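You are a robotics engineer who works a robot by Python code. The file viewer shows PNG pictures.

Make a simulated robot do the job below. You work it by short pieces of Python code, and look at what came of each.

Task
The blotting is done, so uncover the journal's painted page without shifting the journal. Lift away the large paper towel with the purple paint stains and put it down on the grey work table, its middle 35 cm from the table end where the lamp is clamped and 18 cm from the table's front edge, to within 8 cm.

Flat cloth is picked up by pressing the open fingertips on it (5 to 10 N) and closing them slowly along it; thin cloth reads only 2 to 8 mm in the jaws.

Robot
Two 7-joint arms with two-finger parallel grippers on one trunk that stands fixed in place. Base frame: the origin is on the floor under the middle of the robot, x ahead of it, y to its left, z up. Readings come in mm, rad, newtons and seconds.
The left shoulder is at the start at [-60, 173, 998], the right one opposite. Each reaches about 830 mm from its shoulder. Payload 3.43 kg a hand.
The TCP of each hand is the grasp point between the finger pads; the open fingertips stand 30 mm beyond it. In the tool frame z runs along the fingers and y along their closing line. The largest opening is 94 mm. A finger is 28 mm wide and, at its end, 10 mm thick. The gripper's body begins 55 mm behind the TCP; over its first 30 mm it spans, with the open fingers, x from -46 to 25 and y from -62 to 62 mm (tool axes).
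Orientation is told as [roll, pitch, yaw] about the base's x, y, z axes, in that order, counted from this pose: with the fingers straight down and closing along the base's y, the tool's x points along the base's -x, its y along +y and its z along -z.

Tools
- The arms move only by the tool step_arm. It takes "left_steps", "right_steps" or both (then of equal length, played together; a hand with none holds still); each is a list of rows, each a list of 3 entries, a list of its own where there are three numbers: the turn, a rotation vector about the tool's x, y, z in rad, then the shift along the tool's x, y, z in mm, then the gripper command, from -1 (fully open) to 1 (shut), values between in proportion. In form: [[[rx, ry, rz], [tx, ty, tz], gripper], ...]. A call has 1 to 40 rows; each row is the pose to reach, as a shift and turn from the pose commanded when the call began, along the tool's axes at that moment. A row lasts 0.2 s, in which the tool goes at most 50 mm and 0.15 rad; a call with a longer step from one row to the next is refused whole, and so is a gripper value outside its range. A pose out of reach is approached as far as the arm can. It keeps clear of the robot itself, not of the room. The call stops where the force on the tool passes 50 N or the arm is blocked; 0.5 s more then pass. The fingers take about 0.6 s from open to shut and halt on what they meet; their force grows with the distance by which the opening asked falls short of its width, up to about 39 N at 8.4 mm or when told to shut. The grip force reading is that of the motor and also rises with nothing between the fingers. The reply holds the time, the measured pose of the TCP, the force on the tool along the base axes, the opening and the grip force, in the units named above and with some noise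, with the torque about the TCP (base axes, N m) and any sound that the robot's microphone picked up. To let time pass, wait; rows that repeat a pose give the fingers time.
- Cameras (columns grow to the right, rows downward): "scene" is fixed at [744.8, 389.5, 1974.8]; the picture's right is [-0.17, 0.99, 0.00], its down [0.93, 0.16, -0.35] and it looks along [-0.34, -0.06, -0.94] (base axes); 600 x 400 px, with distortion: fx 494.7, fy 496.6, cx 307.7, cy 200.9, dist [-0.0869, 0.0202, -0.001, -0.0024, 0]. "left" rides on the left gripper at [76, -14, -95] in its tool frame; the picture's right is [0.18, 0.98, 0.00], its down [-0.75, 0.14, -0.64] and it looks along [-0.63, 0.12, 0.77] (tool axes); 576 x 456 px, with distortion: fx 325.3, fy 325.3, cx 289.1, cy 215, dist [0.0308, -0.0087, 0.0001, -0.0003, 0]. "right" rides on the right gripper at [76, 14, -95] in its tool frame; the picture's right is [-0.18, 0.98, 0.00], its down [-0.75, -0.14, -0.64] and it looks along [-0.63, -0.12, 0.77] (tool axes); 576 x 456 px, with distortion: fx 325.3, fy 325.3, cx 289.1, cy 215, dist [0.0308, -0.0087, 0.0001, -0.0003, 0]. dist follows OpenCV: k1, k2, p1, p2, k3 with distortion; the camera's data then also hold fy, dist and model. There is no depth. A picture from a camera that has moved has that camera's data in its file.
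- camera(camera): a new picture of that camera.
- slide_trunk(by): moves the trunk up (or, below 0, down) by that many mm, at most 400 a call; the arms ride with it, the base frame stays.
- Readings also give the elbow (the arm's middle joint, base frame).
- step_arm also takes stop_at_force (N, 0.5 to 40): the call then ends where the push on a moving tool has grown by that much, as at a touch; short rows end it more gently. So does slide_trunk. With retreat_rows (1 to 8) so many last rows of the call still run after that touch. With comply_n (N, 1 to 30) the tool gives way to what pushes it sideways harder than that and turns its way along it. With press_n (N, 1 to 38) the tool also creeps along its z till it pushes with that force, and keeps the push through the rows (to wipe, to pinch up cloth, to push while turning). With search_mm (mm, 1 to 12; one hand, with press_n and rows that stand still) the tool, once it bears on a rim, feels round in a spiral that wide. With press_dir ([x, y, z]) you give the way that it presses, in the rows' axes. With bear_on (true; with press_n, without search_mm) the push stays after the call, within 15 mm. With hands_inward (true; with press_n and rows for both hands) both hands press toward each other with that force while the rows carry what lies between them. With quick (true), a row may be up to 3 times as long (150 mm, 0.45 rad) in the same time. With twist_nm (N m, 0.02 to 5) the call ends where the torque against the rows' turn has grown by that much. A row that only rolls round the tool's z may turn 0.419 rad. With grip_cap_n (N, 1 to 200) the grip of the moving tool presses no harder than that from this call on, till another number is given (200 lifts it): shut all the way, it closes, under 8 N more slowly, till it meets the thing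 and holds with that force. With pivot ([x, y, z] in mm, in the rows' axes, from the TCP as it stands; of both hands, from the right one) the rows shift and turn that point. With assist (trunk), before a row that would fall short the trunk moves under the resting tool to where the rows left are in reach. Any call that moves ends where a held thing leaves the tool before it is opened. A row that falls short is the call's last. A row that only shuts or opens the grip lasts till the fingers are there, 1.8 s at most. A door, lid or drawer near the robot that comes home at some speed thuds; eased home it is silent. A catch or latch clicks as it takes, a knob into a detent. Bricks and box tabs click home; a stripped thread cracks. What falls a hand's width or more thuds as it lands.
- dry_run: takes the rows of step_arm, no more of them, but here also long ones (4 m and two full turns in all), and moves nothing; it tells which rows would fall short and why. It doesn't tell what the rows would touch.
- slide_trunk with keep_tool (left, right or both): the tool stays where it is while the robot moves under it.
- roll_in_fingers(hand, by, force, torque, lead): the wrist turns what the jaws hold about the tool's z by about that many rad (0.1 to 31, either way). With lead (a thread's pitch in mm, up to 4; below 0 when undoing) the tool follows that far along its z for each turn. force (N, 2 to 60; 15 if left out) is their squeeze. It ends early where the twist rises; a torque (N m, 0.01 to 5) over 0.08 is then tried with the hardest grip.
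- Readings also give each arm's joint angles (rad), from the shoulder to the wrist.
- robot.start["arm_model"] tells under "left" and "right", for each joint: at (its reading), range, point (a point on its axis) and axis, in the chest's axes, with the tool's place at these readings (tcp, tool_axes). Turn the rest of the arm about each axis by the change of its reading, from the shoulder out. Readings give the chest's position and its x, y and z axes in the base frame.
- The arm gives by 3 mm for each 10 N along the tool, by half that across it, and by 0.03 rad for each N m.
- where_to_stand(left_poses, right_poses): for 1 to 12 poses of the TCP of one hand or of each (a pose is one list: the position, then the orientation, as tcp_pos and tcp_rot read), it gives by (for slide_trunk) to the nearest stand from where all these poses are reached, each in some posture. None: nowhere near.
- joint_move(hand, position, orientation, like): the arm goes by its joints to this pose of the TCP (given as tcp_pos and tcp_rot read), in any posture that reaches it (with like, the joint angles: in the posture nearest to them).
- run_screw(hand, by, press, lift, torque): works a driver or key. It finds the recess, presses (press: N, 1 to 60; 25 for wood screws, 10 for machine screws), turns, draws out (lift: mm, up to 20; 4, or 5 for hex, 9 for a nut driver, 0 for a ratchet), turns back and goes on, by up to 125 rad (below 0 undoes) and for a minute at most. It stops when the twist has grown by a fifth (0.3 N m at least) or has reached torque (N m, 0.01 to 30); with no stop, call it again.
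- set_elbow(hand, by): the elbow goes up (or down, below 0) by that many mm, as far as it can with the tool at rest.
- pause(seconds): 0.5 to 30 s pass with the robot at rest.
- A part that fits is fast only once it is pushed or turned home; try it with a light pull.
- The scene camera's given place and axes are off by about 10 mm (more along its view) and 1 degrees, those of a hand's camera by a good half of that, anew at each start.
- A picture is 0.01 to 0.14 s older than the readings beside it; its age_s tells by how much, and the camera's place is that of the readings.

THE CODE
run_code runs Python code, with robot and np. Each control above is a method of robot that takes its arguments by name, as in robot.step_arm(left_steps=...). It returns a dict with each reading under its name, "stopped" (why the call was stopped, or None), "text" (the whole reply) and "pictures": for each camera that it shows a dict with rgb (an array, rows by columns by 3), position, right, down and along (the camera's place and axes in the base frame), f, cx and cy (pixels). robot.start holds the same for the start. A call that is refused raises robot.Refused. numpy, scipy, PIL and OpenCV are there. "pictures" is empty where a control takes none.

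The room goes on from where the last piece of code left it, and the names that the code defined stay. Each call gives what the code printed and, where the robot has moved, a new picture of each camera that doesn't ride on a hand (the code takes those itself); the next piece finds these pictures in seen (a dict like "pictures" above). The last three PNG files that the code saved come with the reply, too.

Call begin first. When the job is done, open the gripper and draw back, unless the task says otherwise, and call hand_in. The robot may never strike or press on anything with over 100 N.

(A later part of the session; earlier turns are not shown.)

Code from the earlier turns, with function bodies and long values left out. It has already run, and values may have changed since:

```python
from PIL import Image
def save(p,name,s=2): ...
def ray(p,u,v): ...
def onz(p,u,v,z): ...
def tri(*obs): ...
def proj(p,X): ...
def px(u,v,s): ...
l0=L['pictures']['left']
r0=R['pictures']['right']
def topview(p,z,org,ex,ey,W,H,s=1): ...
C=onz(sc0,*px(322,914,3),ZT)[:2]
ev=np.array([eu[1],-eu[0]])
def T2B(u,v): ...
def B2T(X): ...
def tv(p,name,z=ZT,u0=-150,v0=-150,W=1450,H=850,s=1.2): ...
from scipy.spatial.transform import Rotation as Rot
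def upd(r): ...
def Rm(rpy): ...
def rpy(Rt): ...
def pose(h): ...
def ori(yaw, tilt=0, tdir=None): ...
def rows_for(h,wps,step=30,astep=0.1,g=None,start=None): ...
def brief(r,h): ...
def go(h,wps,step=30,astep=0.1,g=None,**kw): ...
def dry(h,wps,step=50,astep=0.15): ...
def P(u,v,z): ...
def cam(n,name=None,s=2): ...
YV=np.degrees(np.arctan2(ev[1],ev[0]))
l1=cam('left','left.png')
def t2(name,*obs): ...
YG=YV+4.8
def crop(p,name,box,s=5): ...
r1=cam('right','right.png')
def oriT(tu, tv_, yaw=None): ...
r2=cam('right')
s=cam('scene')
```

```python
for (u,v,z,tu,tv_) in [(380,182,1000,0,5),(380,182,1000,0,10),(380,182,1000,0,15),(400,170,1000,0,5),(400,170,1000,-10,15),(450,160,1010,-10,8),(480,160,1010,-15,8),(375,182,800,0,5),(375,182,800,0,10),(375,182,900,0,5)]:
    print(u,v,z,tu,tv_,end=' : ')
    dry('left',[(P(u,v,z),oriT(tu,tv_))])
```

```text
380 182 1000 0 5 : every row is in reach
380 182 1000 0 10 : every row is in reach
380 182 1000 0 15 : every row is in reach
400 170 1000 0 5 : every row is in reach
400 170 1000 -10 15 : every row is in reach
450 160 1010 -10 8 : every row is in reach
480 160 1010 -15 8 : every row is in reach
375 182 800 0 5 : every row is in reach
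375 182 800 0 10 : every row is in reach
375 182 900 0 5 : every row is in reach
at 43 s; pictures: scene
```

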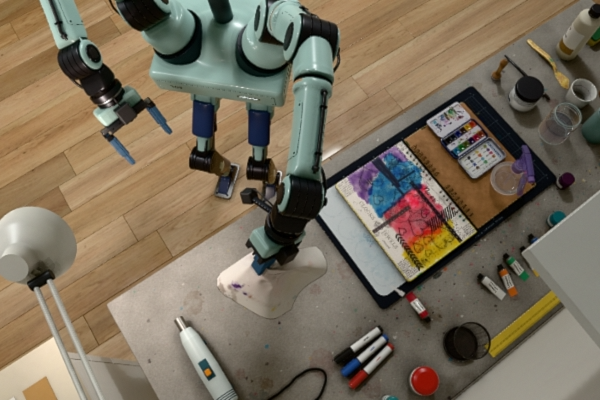

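```python
def look():
    global lp,rp,sp
    lp=cam('left','left.png',1.5); rp=cam('right'); sp=cam('scene')
    Image.fromarray(rp['rgb'][::-1,::-1]).crop((100,120,476,430)).resize((1128,930),Image.LANCZOS).save('right.png')
    crop(sp,'scene.png',(130,130,430,400),4)
r=go('left',[(P(400,172,1015),oriT(-8,10))],step=10,astep=0.05)
robot.pause(seconds=1)
look()
```

```text
left t 46.1 pos [ 496.9  274.7 1016.5] uv [400. 172.] rot [  8.1 -10.   43.3] F [-0.3, 0.4, 0.9] w 2.7 gf 19.1 elbow [191.4, 227.0, 1196.5] stopped None
at 47 s; pictures: scene, left.png, right.png, scene.png
```

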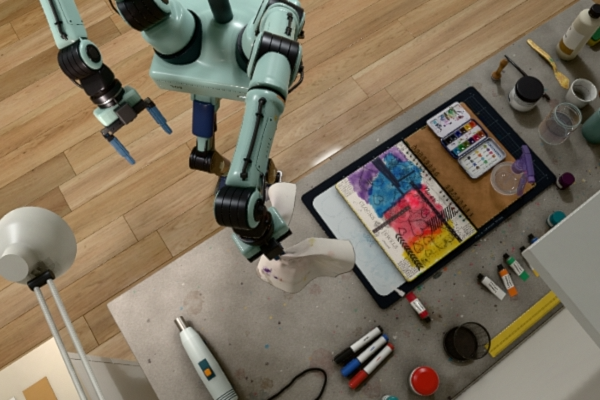

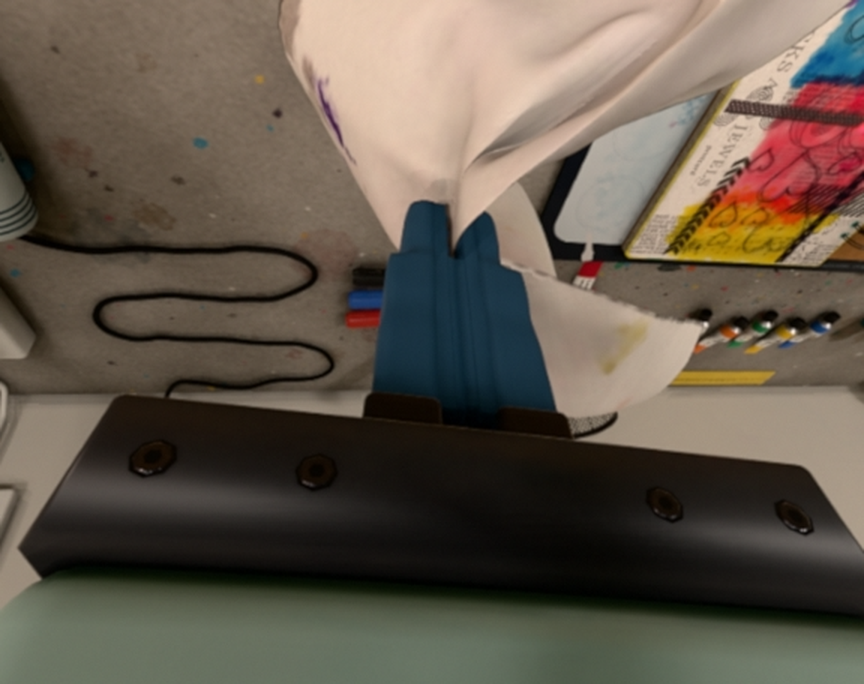

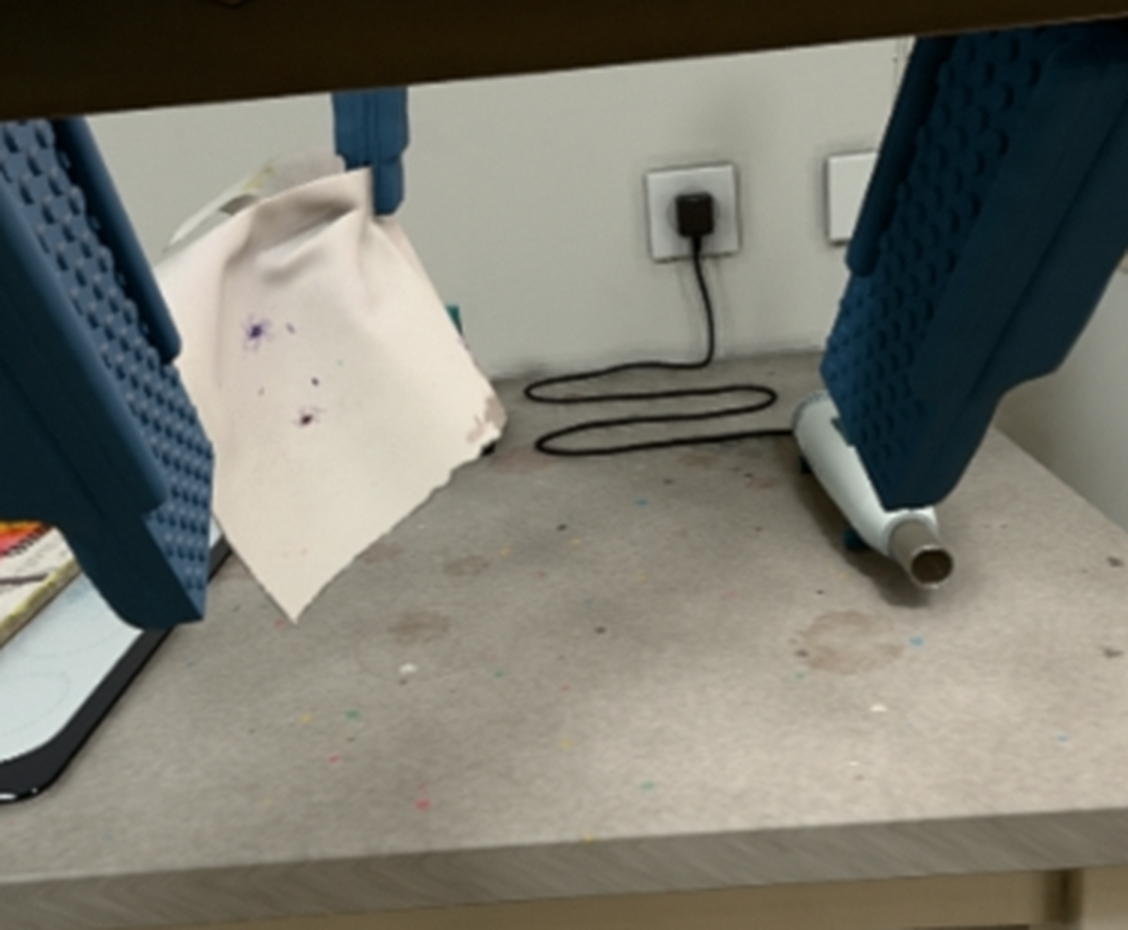

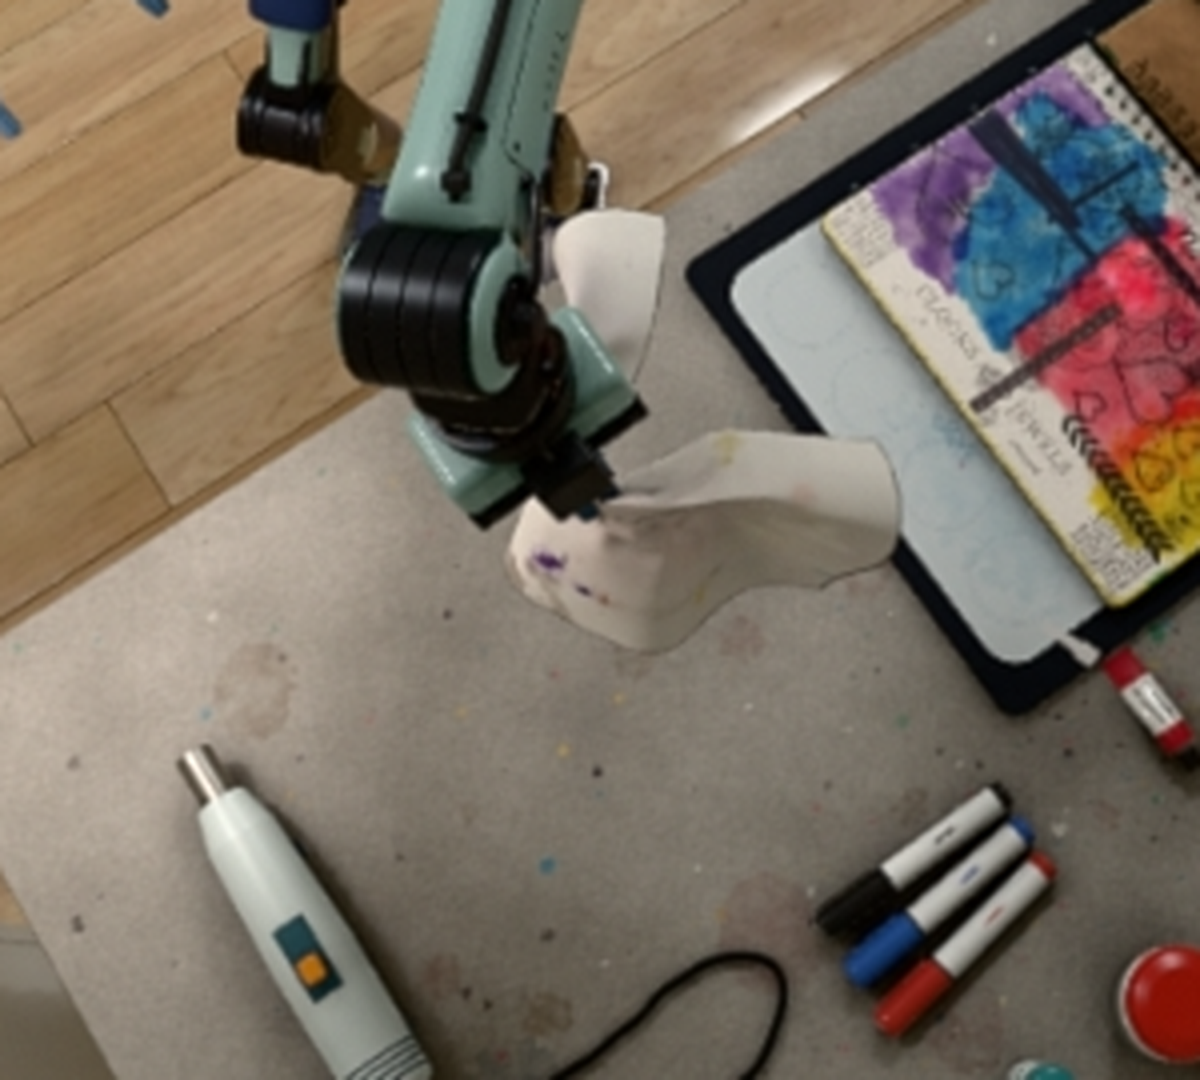

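```python
def rflip(x,y): return 575-(100+(x+.5)/3-.5),455-(120+(y+.5)/3-.5)
def onsphere(p,u,v,c,rad):
    o,d=ray(p,u,v); b=d@(o-c); q=b*b-((o-c)@(o-c)-rad*rad)
    return [ (B2T(o+d*t).round().tolist(),round((o+d*t)[2])) for t in (-b-np.sqrt(max(q,0)),-b+np.sqrt(max(q,0)))]
p_,R_=pose('left'); tip=p_+R_[:,2]*30
print(onsphere(rp,*rflip(295,622),tip,215))
print(onsphere(r2,*px(1151-560,911-628,2),np.array([527.2,261.7,1020.9])+oriT(28,3)[:,2]*30,215))
dry('left',[(P(270,170,1015),oriT(25,10))])
r=go('left',[(P(270,170,1015),oriT(25,10))],step=10,astep=0.05)
robot.pause(seconds=1)
look()
```

```text
[([424.0, 13.0], 850), ([467.0, 123.0], 789)]
[([329.0, 30.0], 849), ([343.0, 155.0], 782)]
every row is in reach
left t 50.2 pos [ 586.4  181.  1012.6] uv [270. 170.] rot [-25.1  -8.7  48.8] F [0.1, -0.7, -0.5] w 2.7 gf 18.9 elbow [205.1, 229.5, 1181.5] stopped None
at 51 s; pictures: scene, left.png, right.png, scene.png
```

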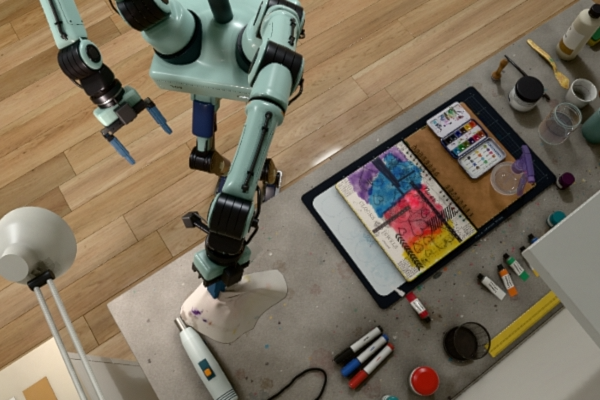

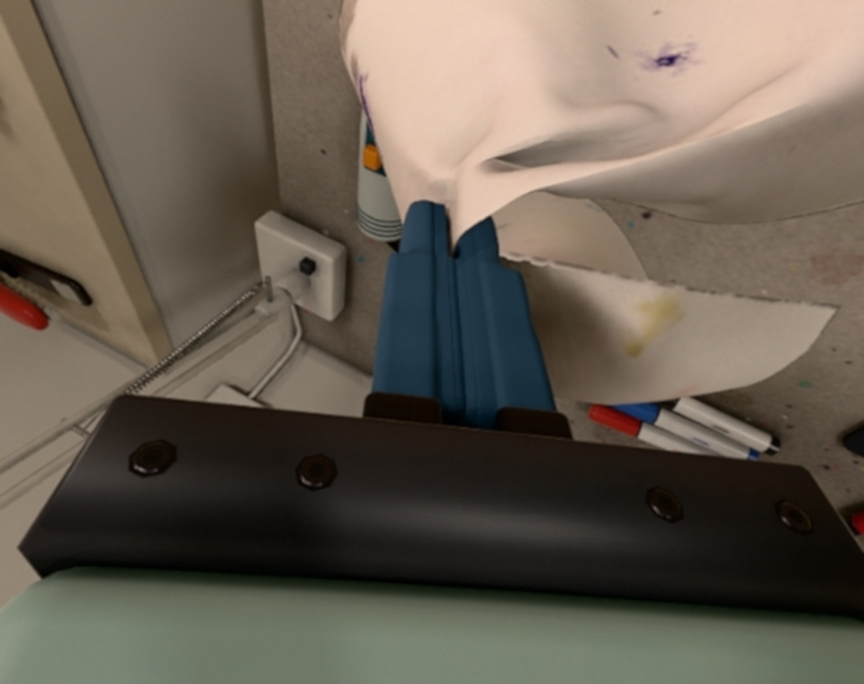

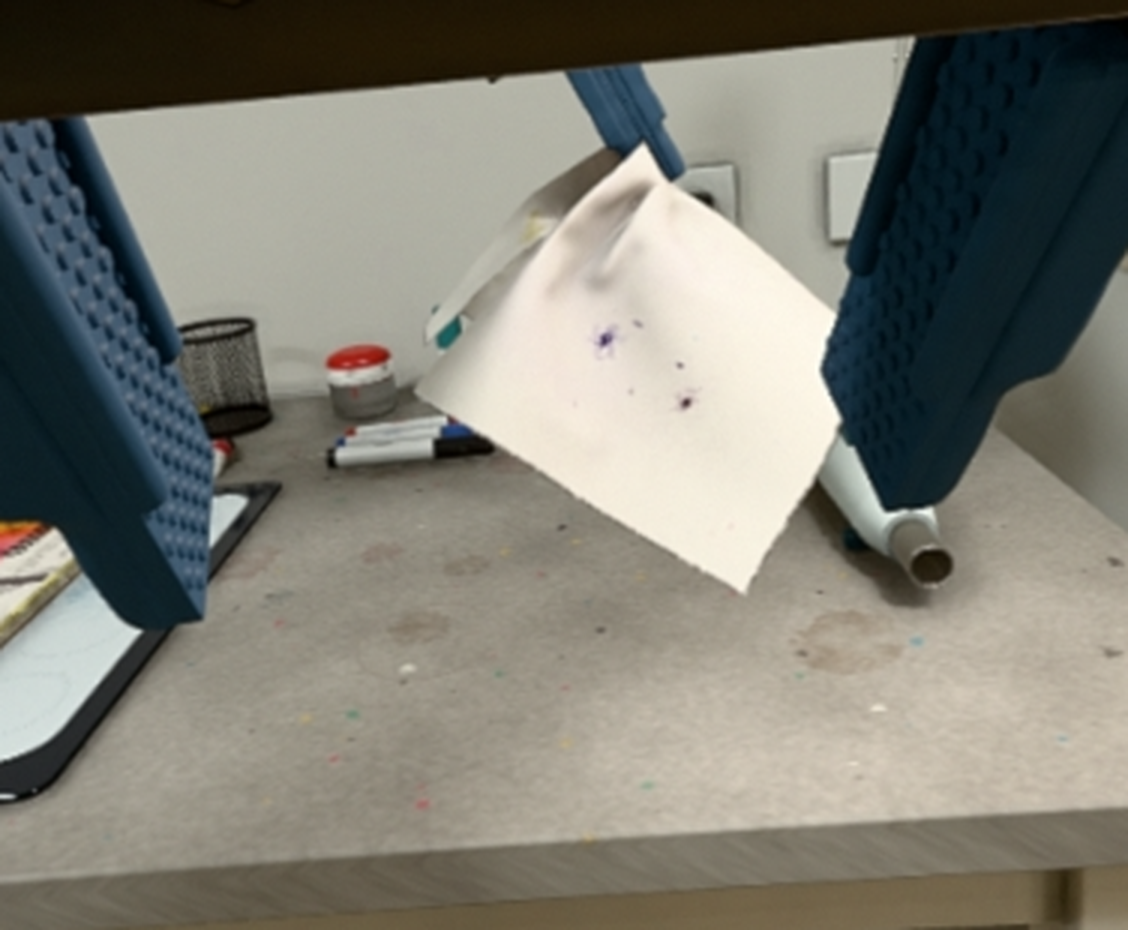

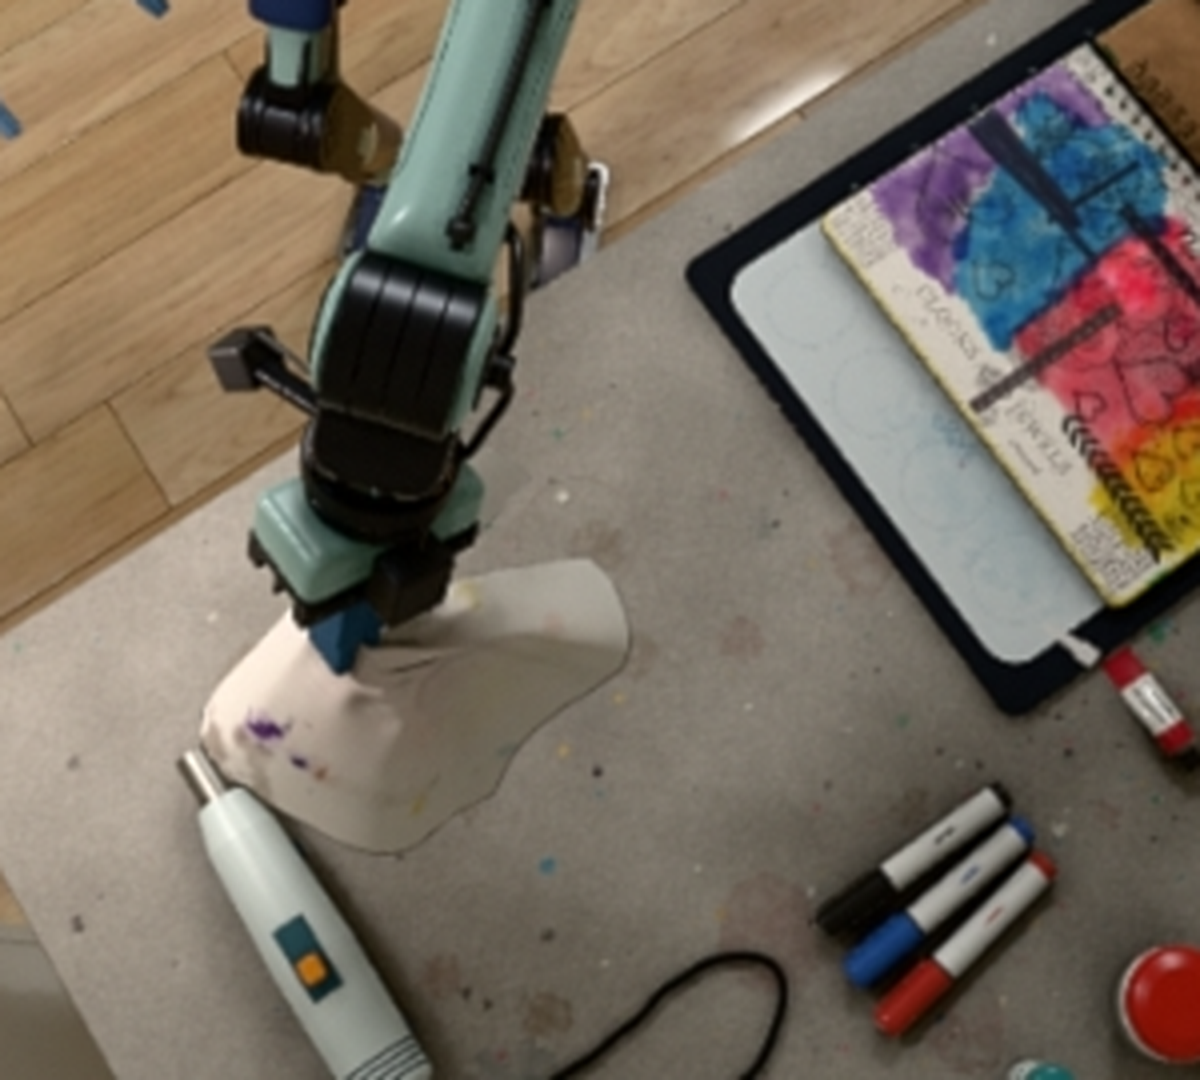

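```python
r=go('left',[(P(270,172,980),oriT(25,10)),(P(300,174,950),oriT(25,10))],step=8,astep=0.05)
look()
```

```text
left t 53.8 pos [567.7 204.5 950.9] uv [300. 173.] rot [-25.5  -9.2  48.3] F [-0.8, -0.2, -0.3] w 2.7 gf 19.0 elbow [192.6, 256.6, 1187.9] stopped None
at 54 s; pictures: scene, left.png, right.png, scene.png
```

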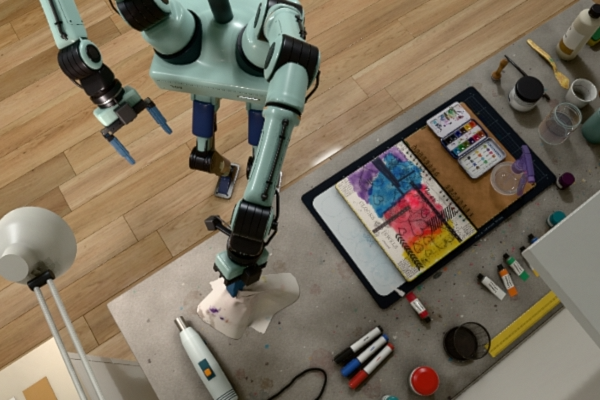

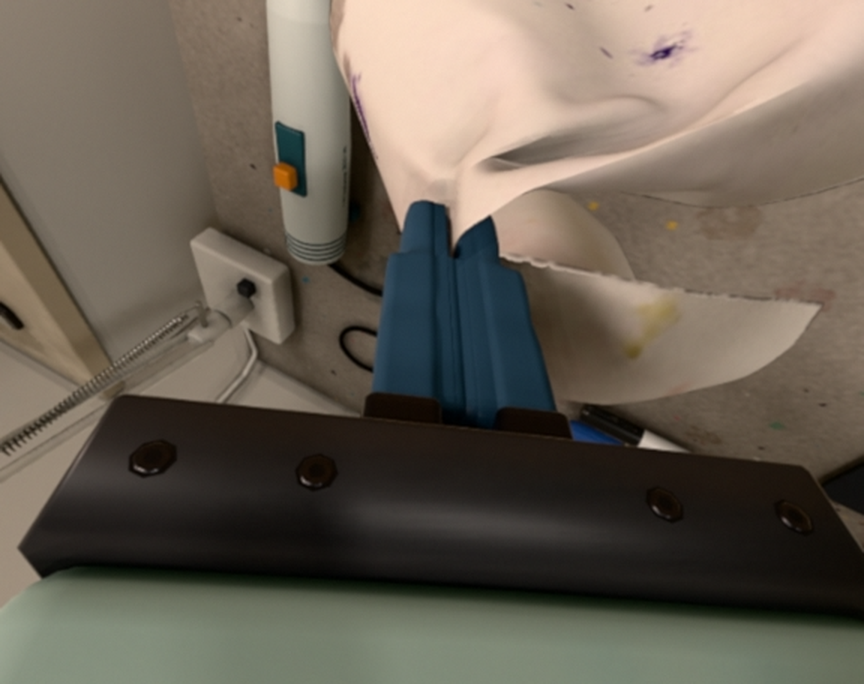

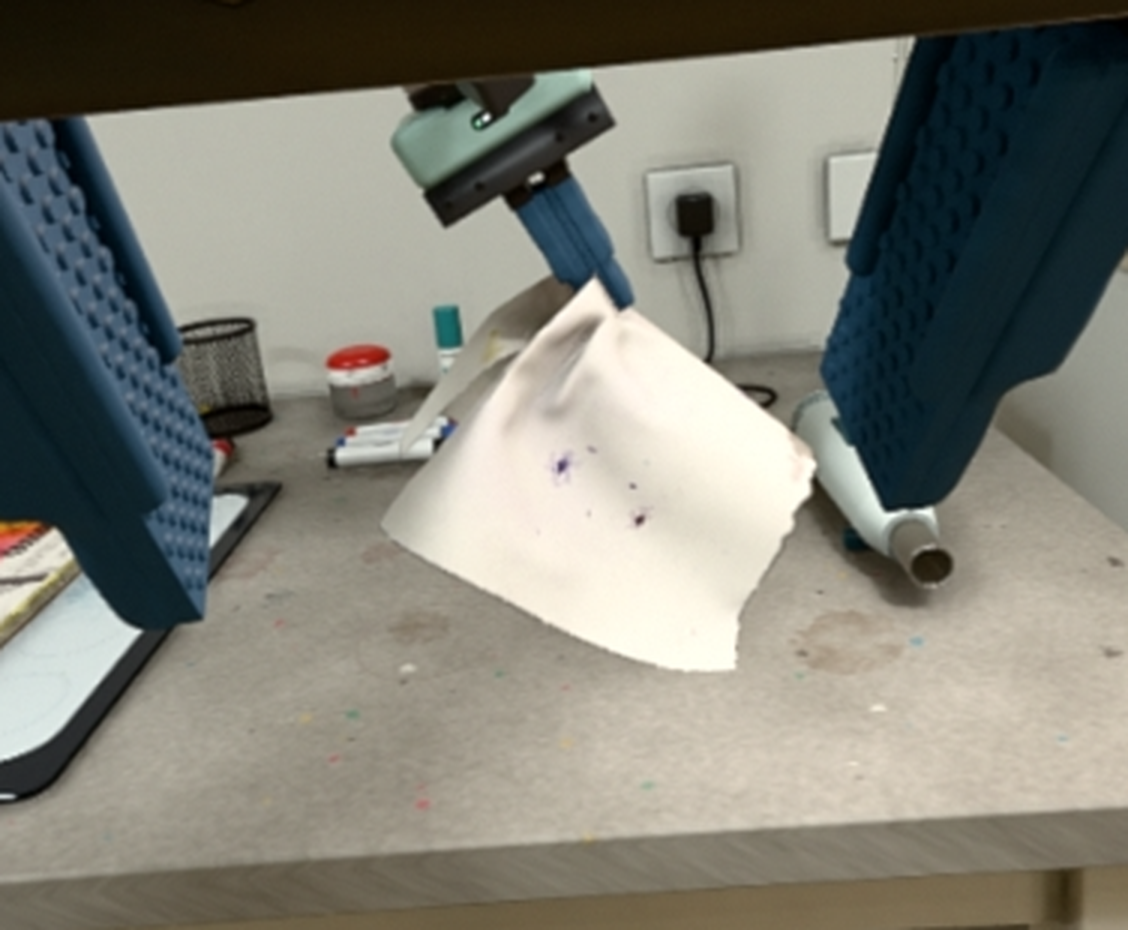

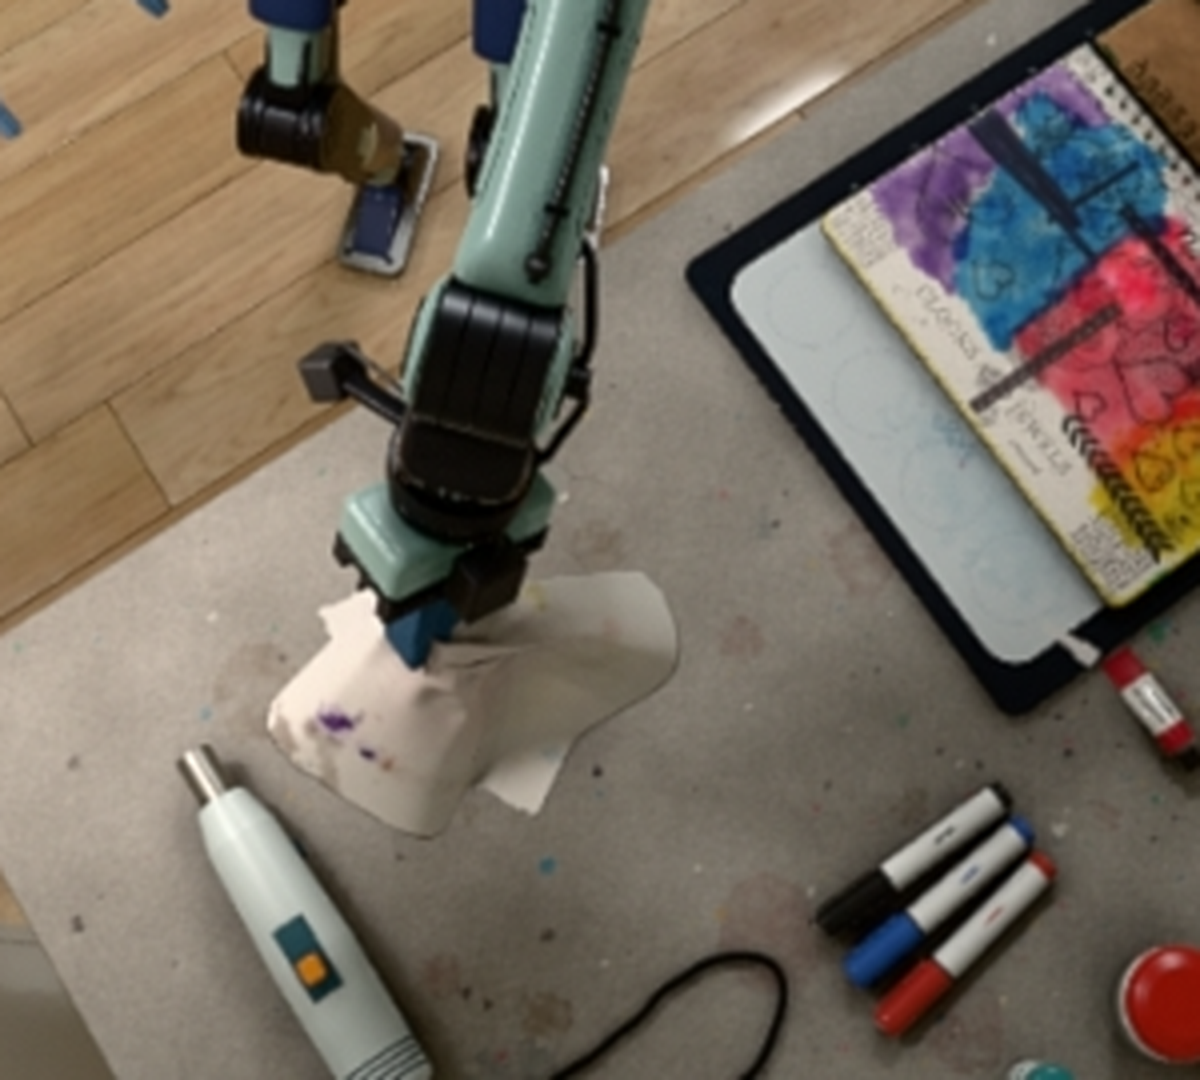

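```python
r=go('left',[(P(350,178,920),oriT(22,9)),(P(400,182,880),oriT(15,7))],step=8,astep=0.05)
look()
```

```text
left t 58.1 pos [503.2 280.6 879.9] uv [400. 181.] rot [-15.3  -6.9  46.3] F [0.6, 0.0, -0.8] w 2.7 gf 19.4 elbow [172.7, 286.5, 1194.3] stopped None
at 58 s; pictures: scene, left.png, right.png, scene.png
```

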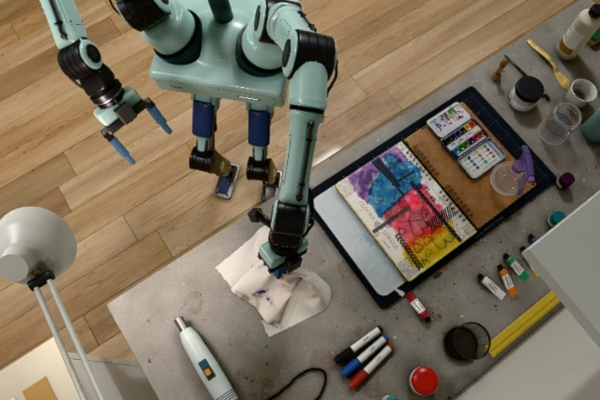

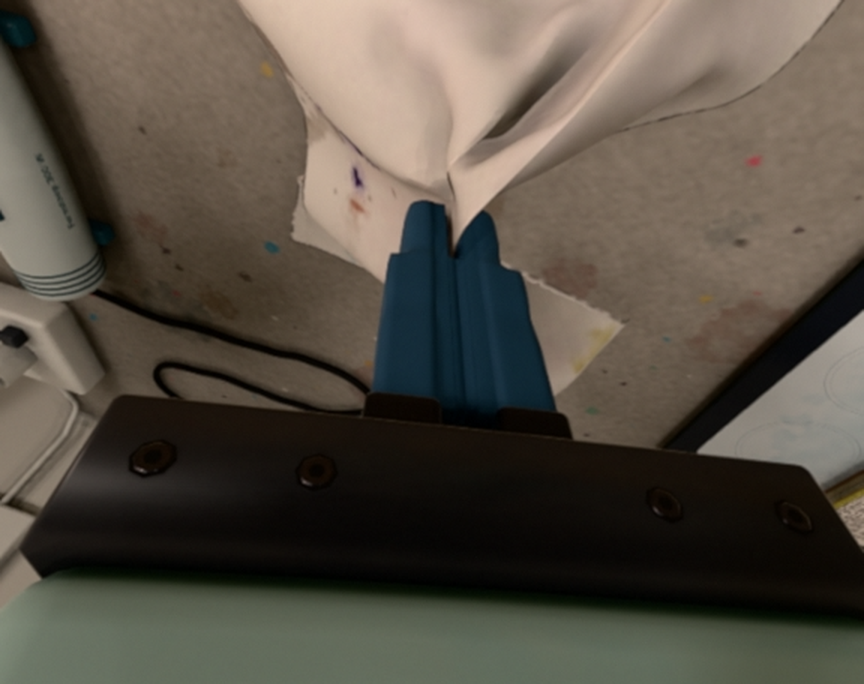

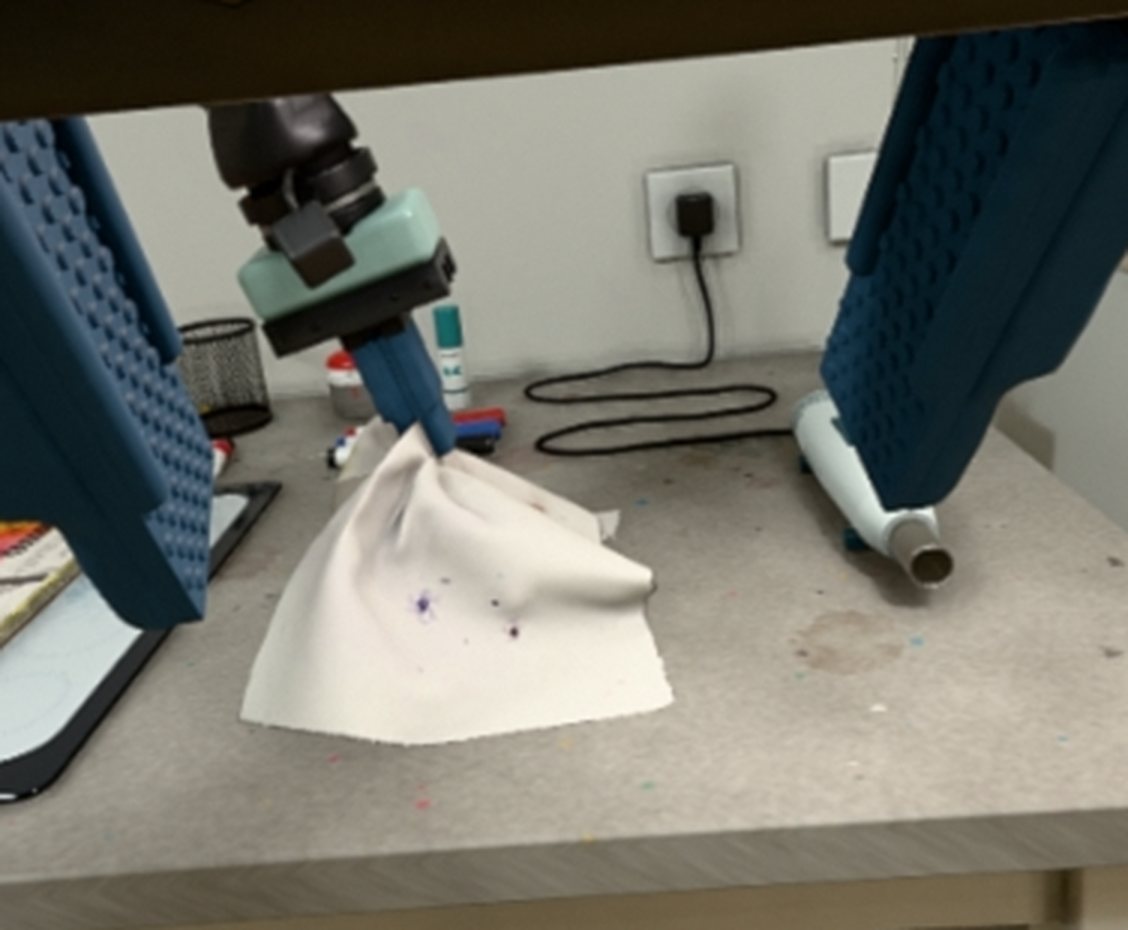

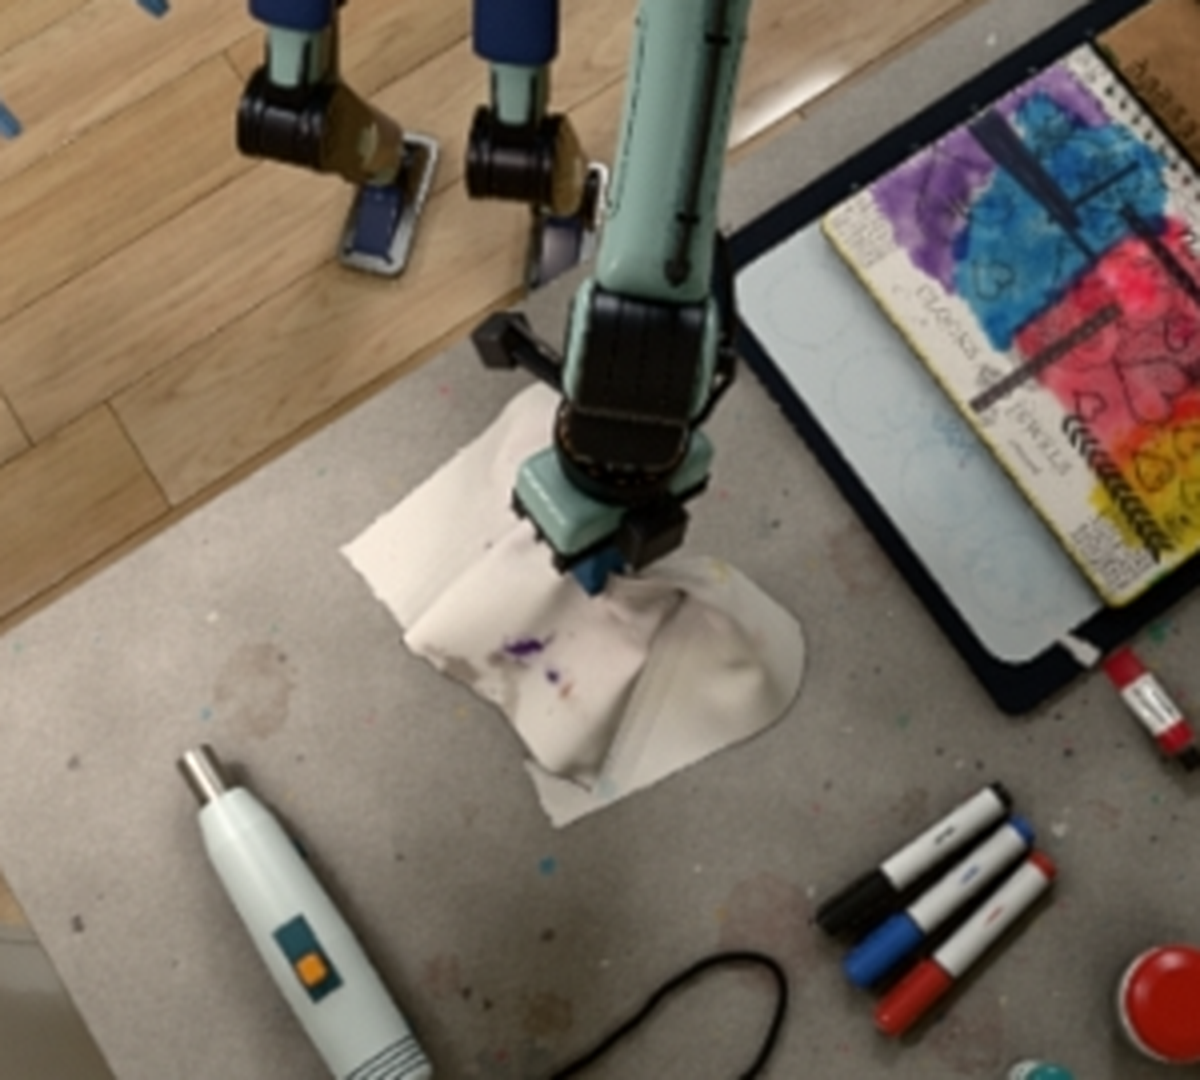

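```python
r=go('left',[(P(400,125,890),oriT(12,7))],step=8,astep=0.05)
look()
```

```text
left t 60.6 pos [464.4 242.8 890.8] uv [400. 127.] rot [-11.9  -7.   46. ] F [0.4, 0.2, 0.3] w 2.7 gf 18.8 elbow [150.5, 272.9, 1224.6] stopped None
at 61 s; pictures: scene, left.png, right.png, scene.png
```

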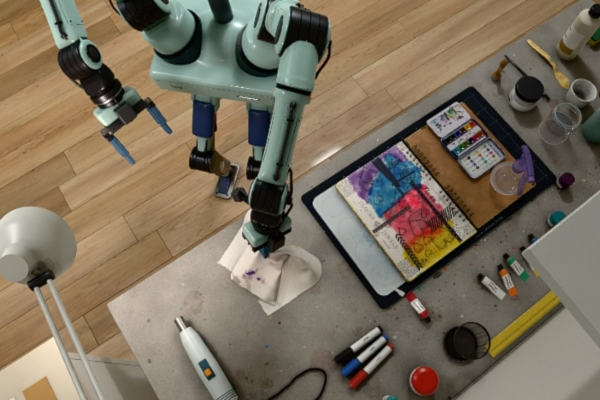

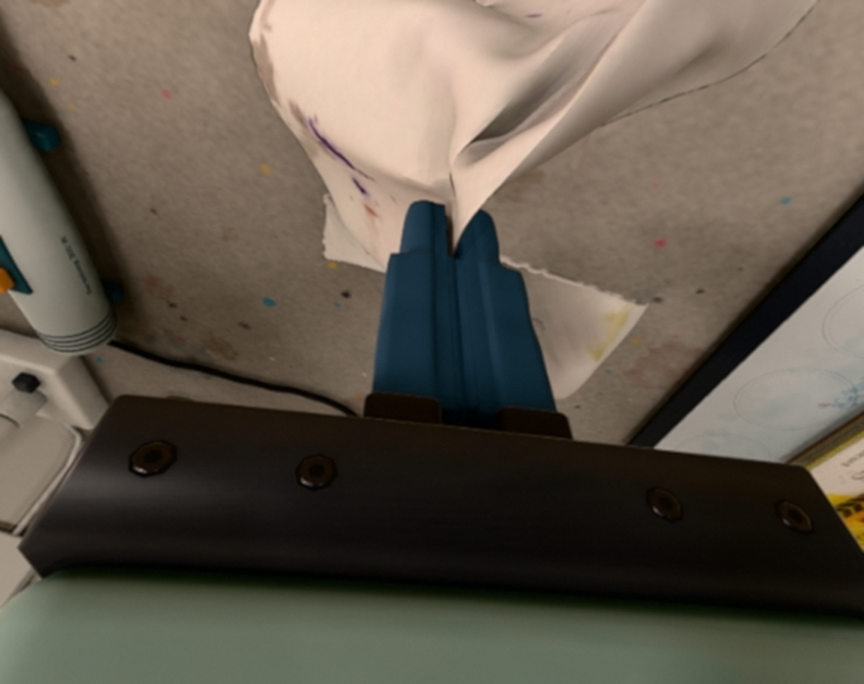

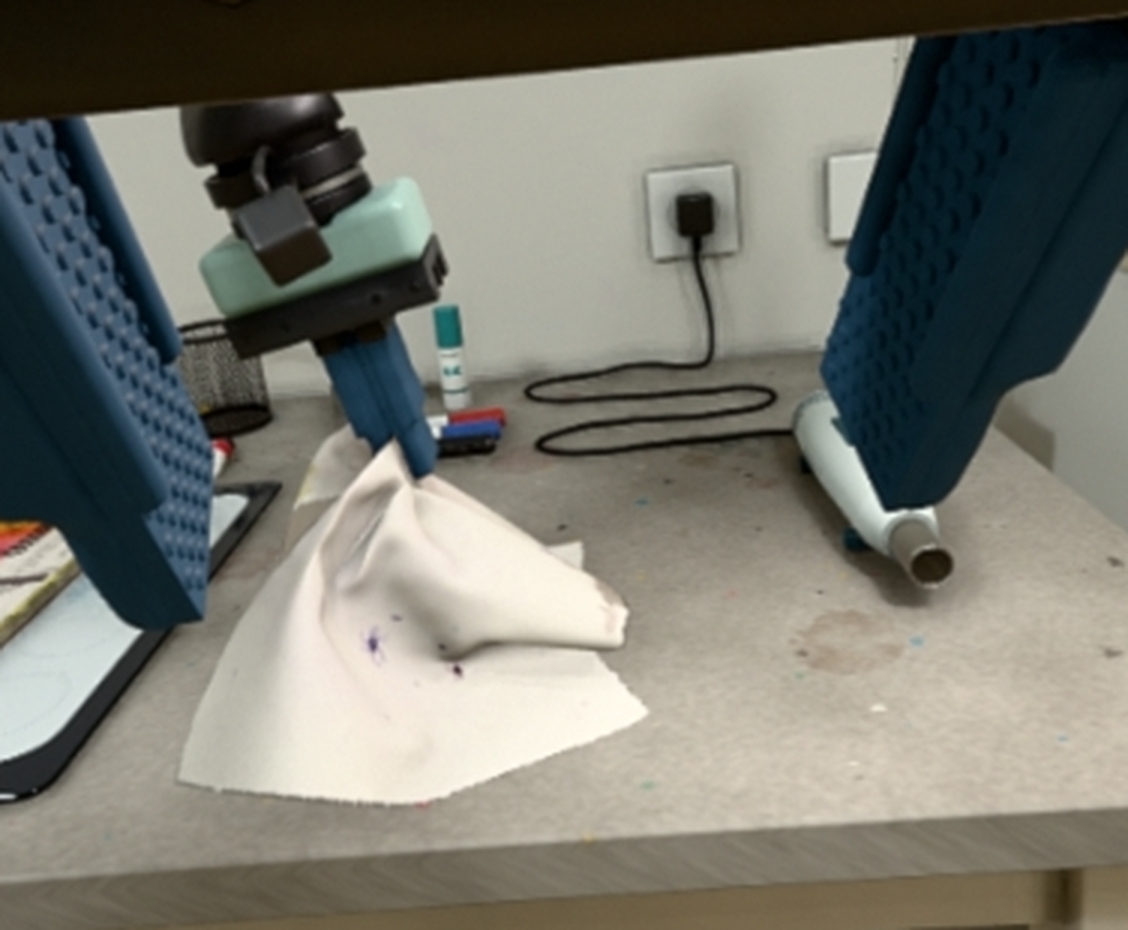

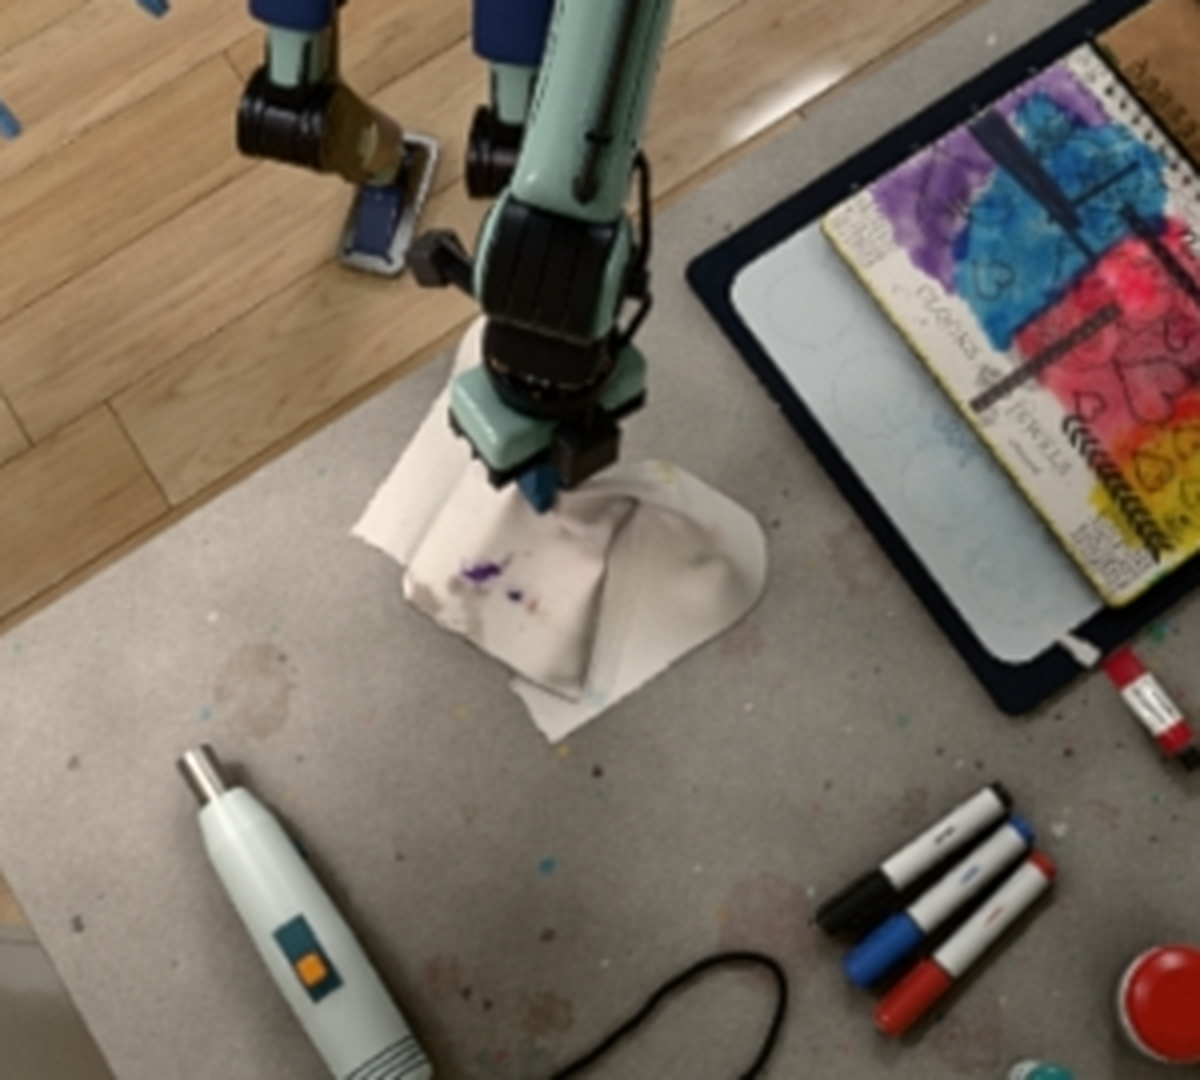

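```python
r=go('left',[(P(425,205,885),oriT(12,9)),(P(385,205,850),oriT(12,9))],step=8,astep=0.05)
look()
```

```text
left t 64.9 pos [531.7 287.7 849.3] uv [385. 206.] rot [-12.   -8.7  46.6] F [-0.2, 1.2, 0.2] w 2.7 gf 18.7 elbow [200.4, 278.9, 1161.1] stopped None
at 65 s; pictures: scene, left.png, right.png, scene.png
```

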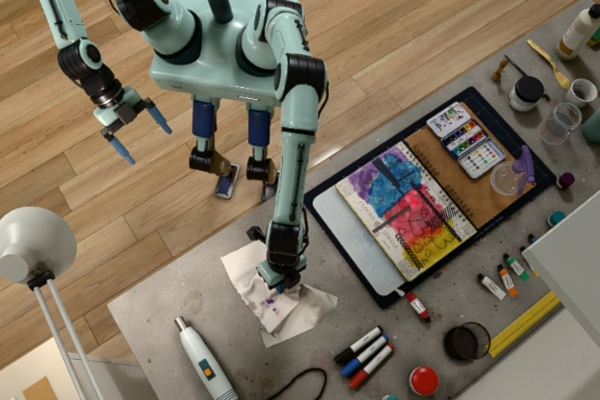

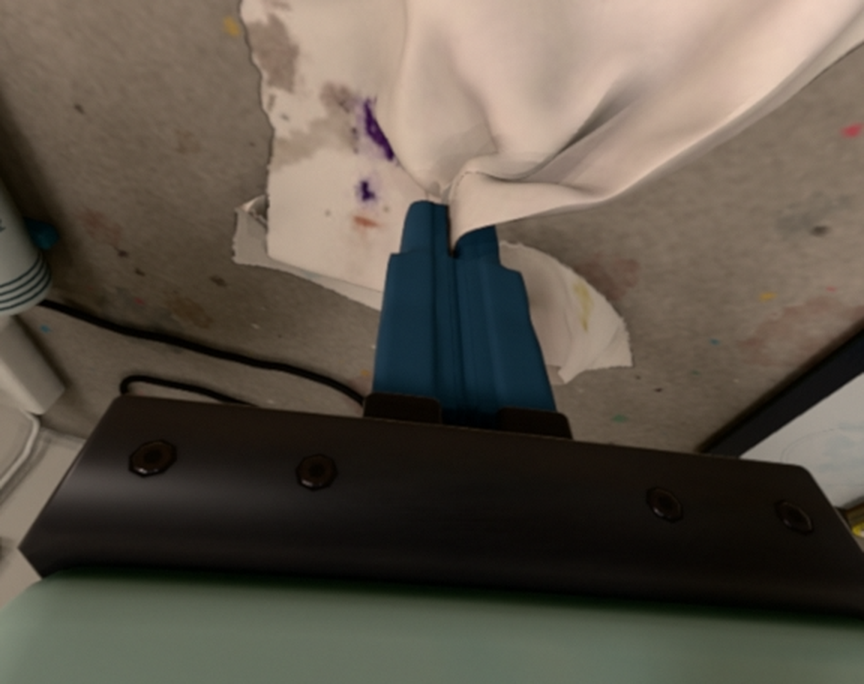

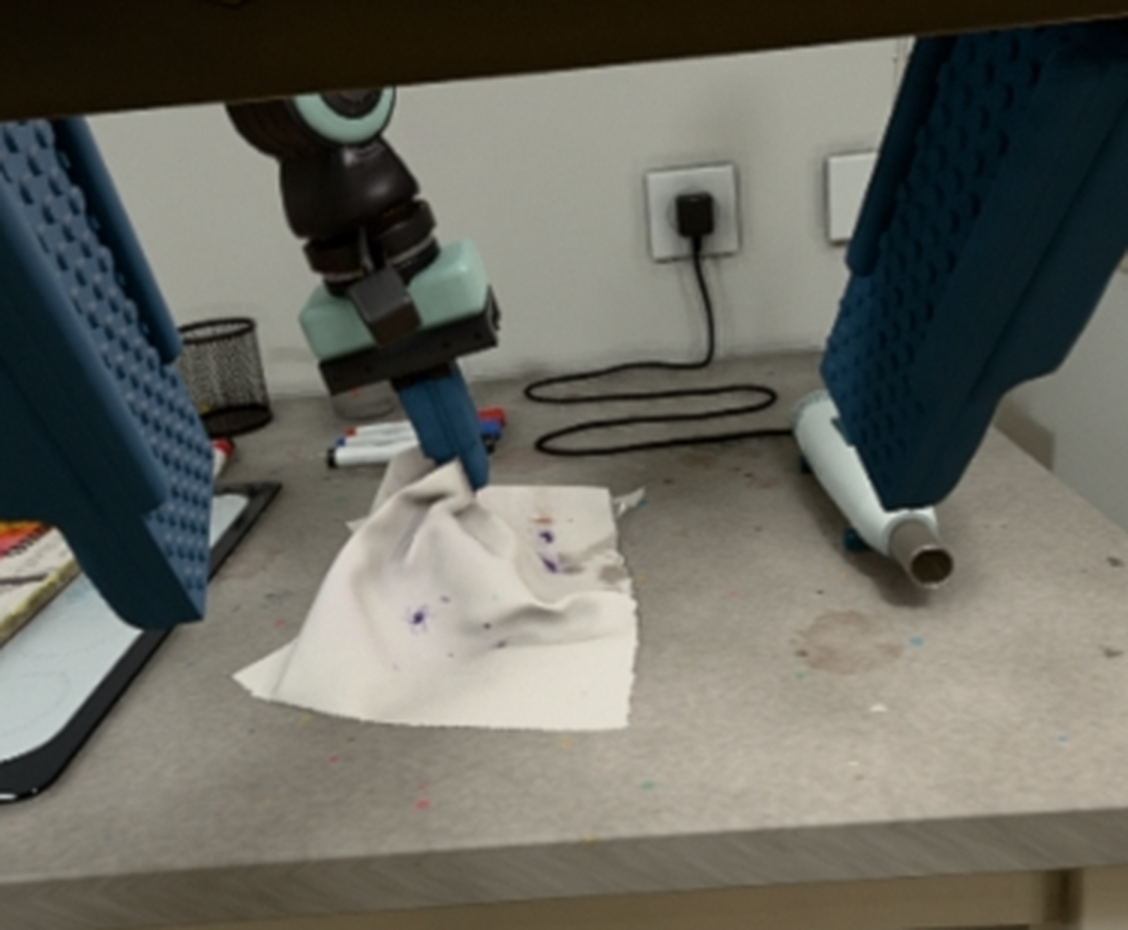

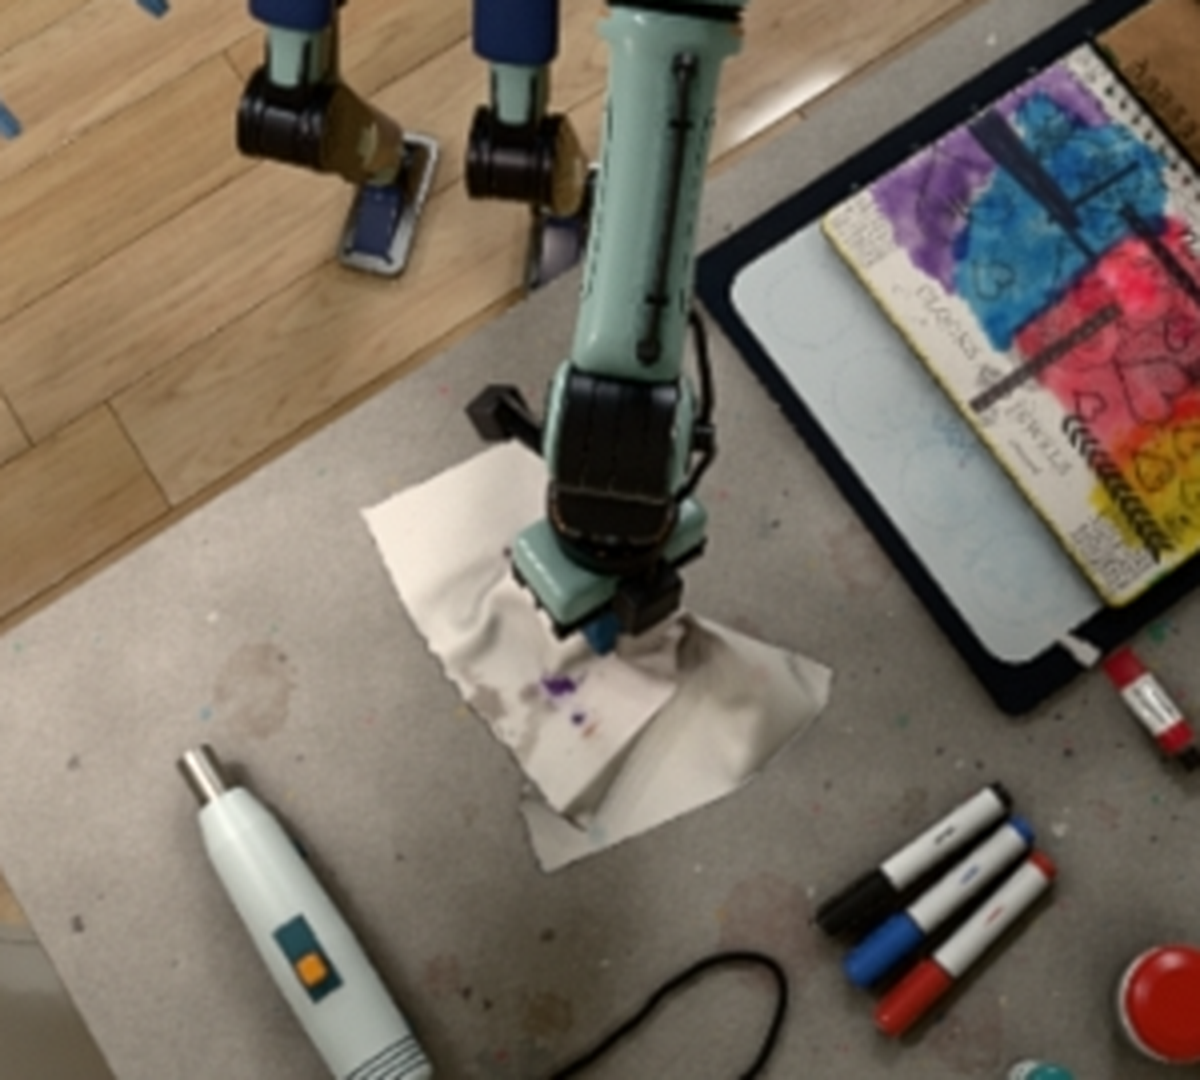

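```python
r=go('left',[(P(380,185,830),oriT(10,7)),(P(375,155,812),oriT(8,4))],step=6,astep=0.05)
look()
```

```text
left t 67.6 pos [500.1 246.2 811. ] uv [377. 154.] rot [-8.  -4.2 45.2] F [0.0, -0.1, 0.2] w 2.7 gf 19.3 elbow [205.7, 261.1, 1161.1] stopped None
at 68 s; pictures: scene, left.png, right.png, scene.png
```

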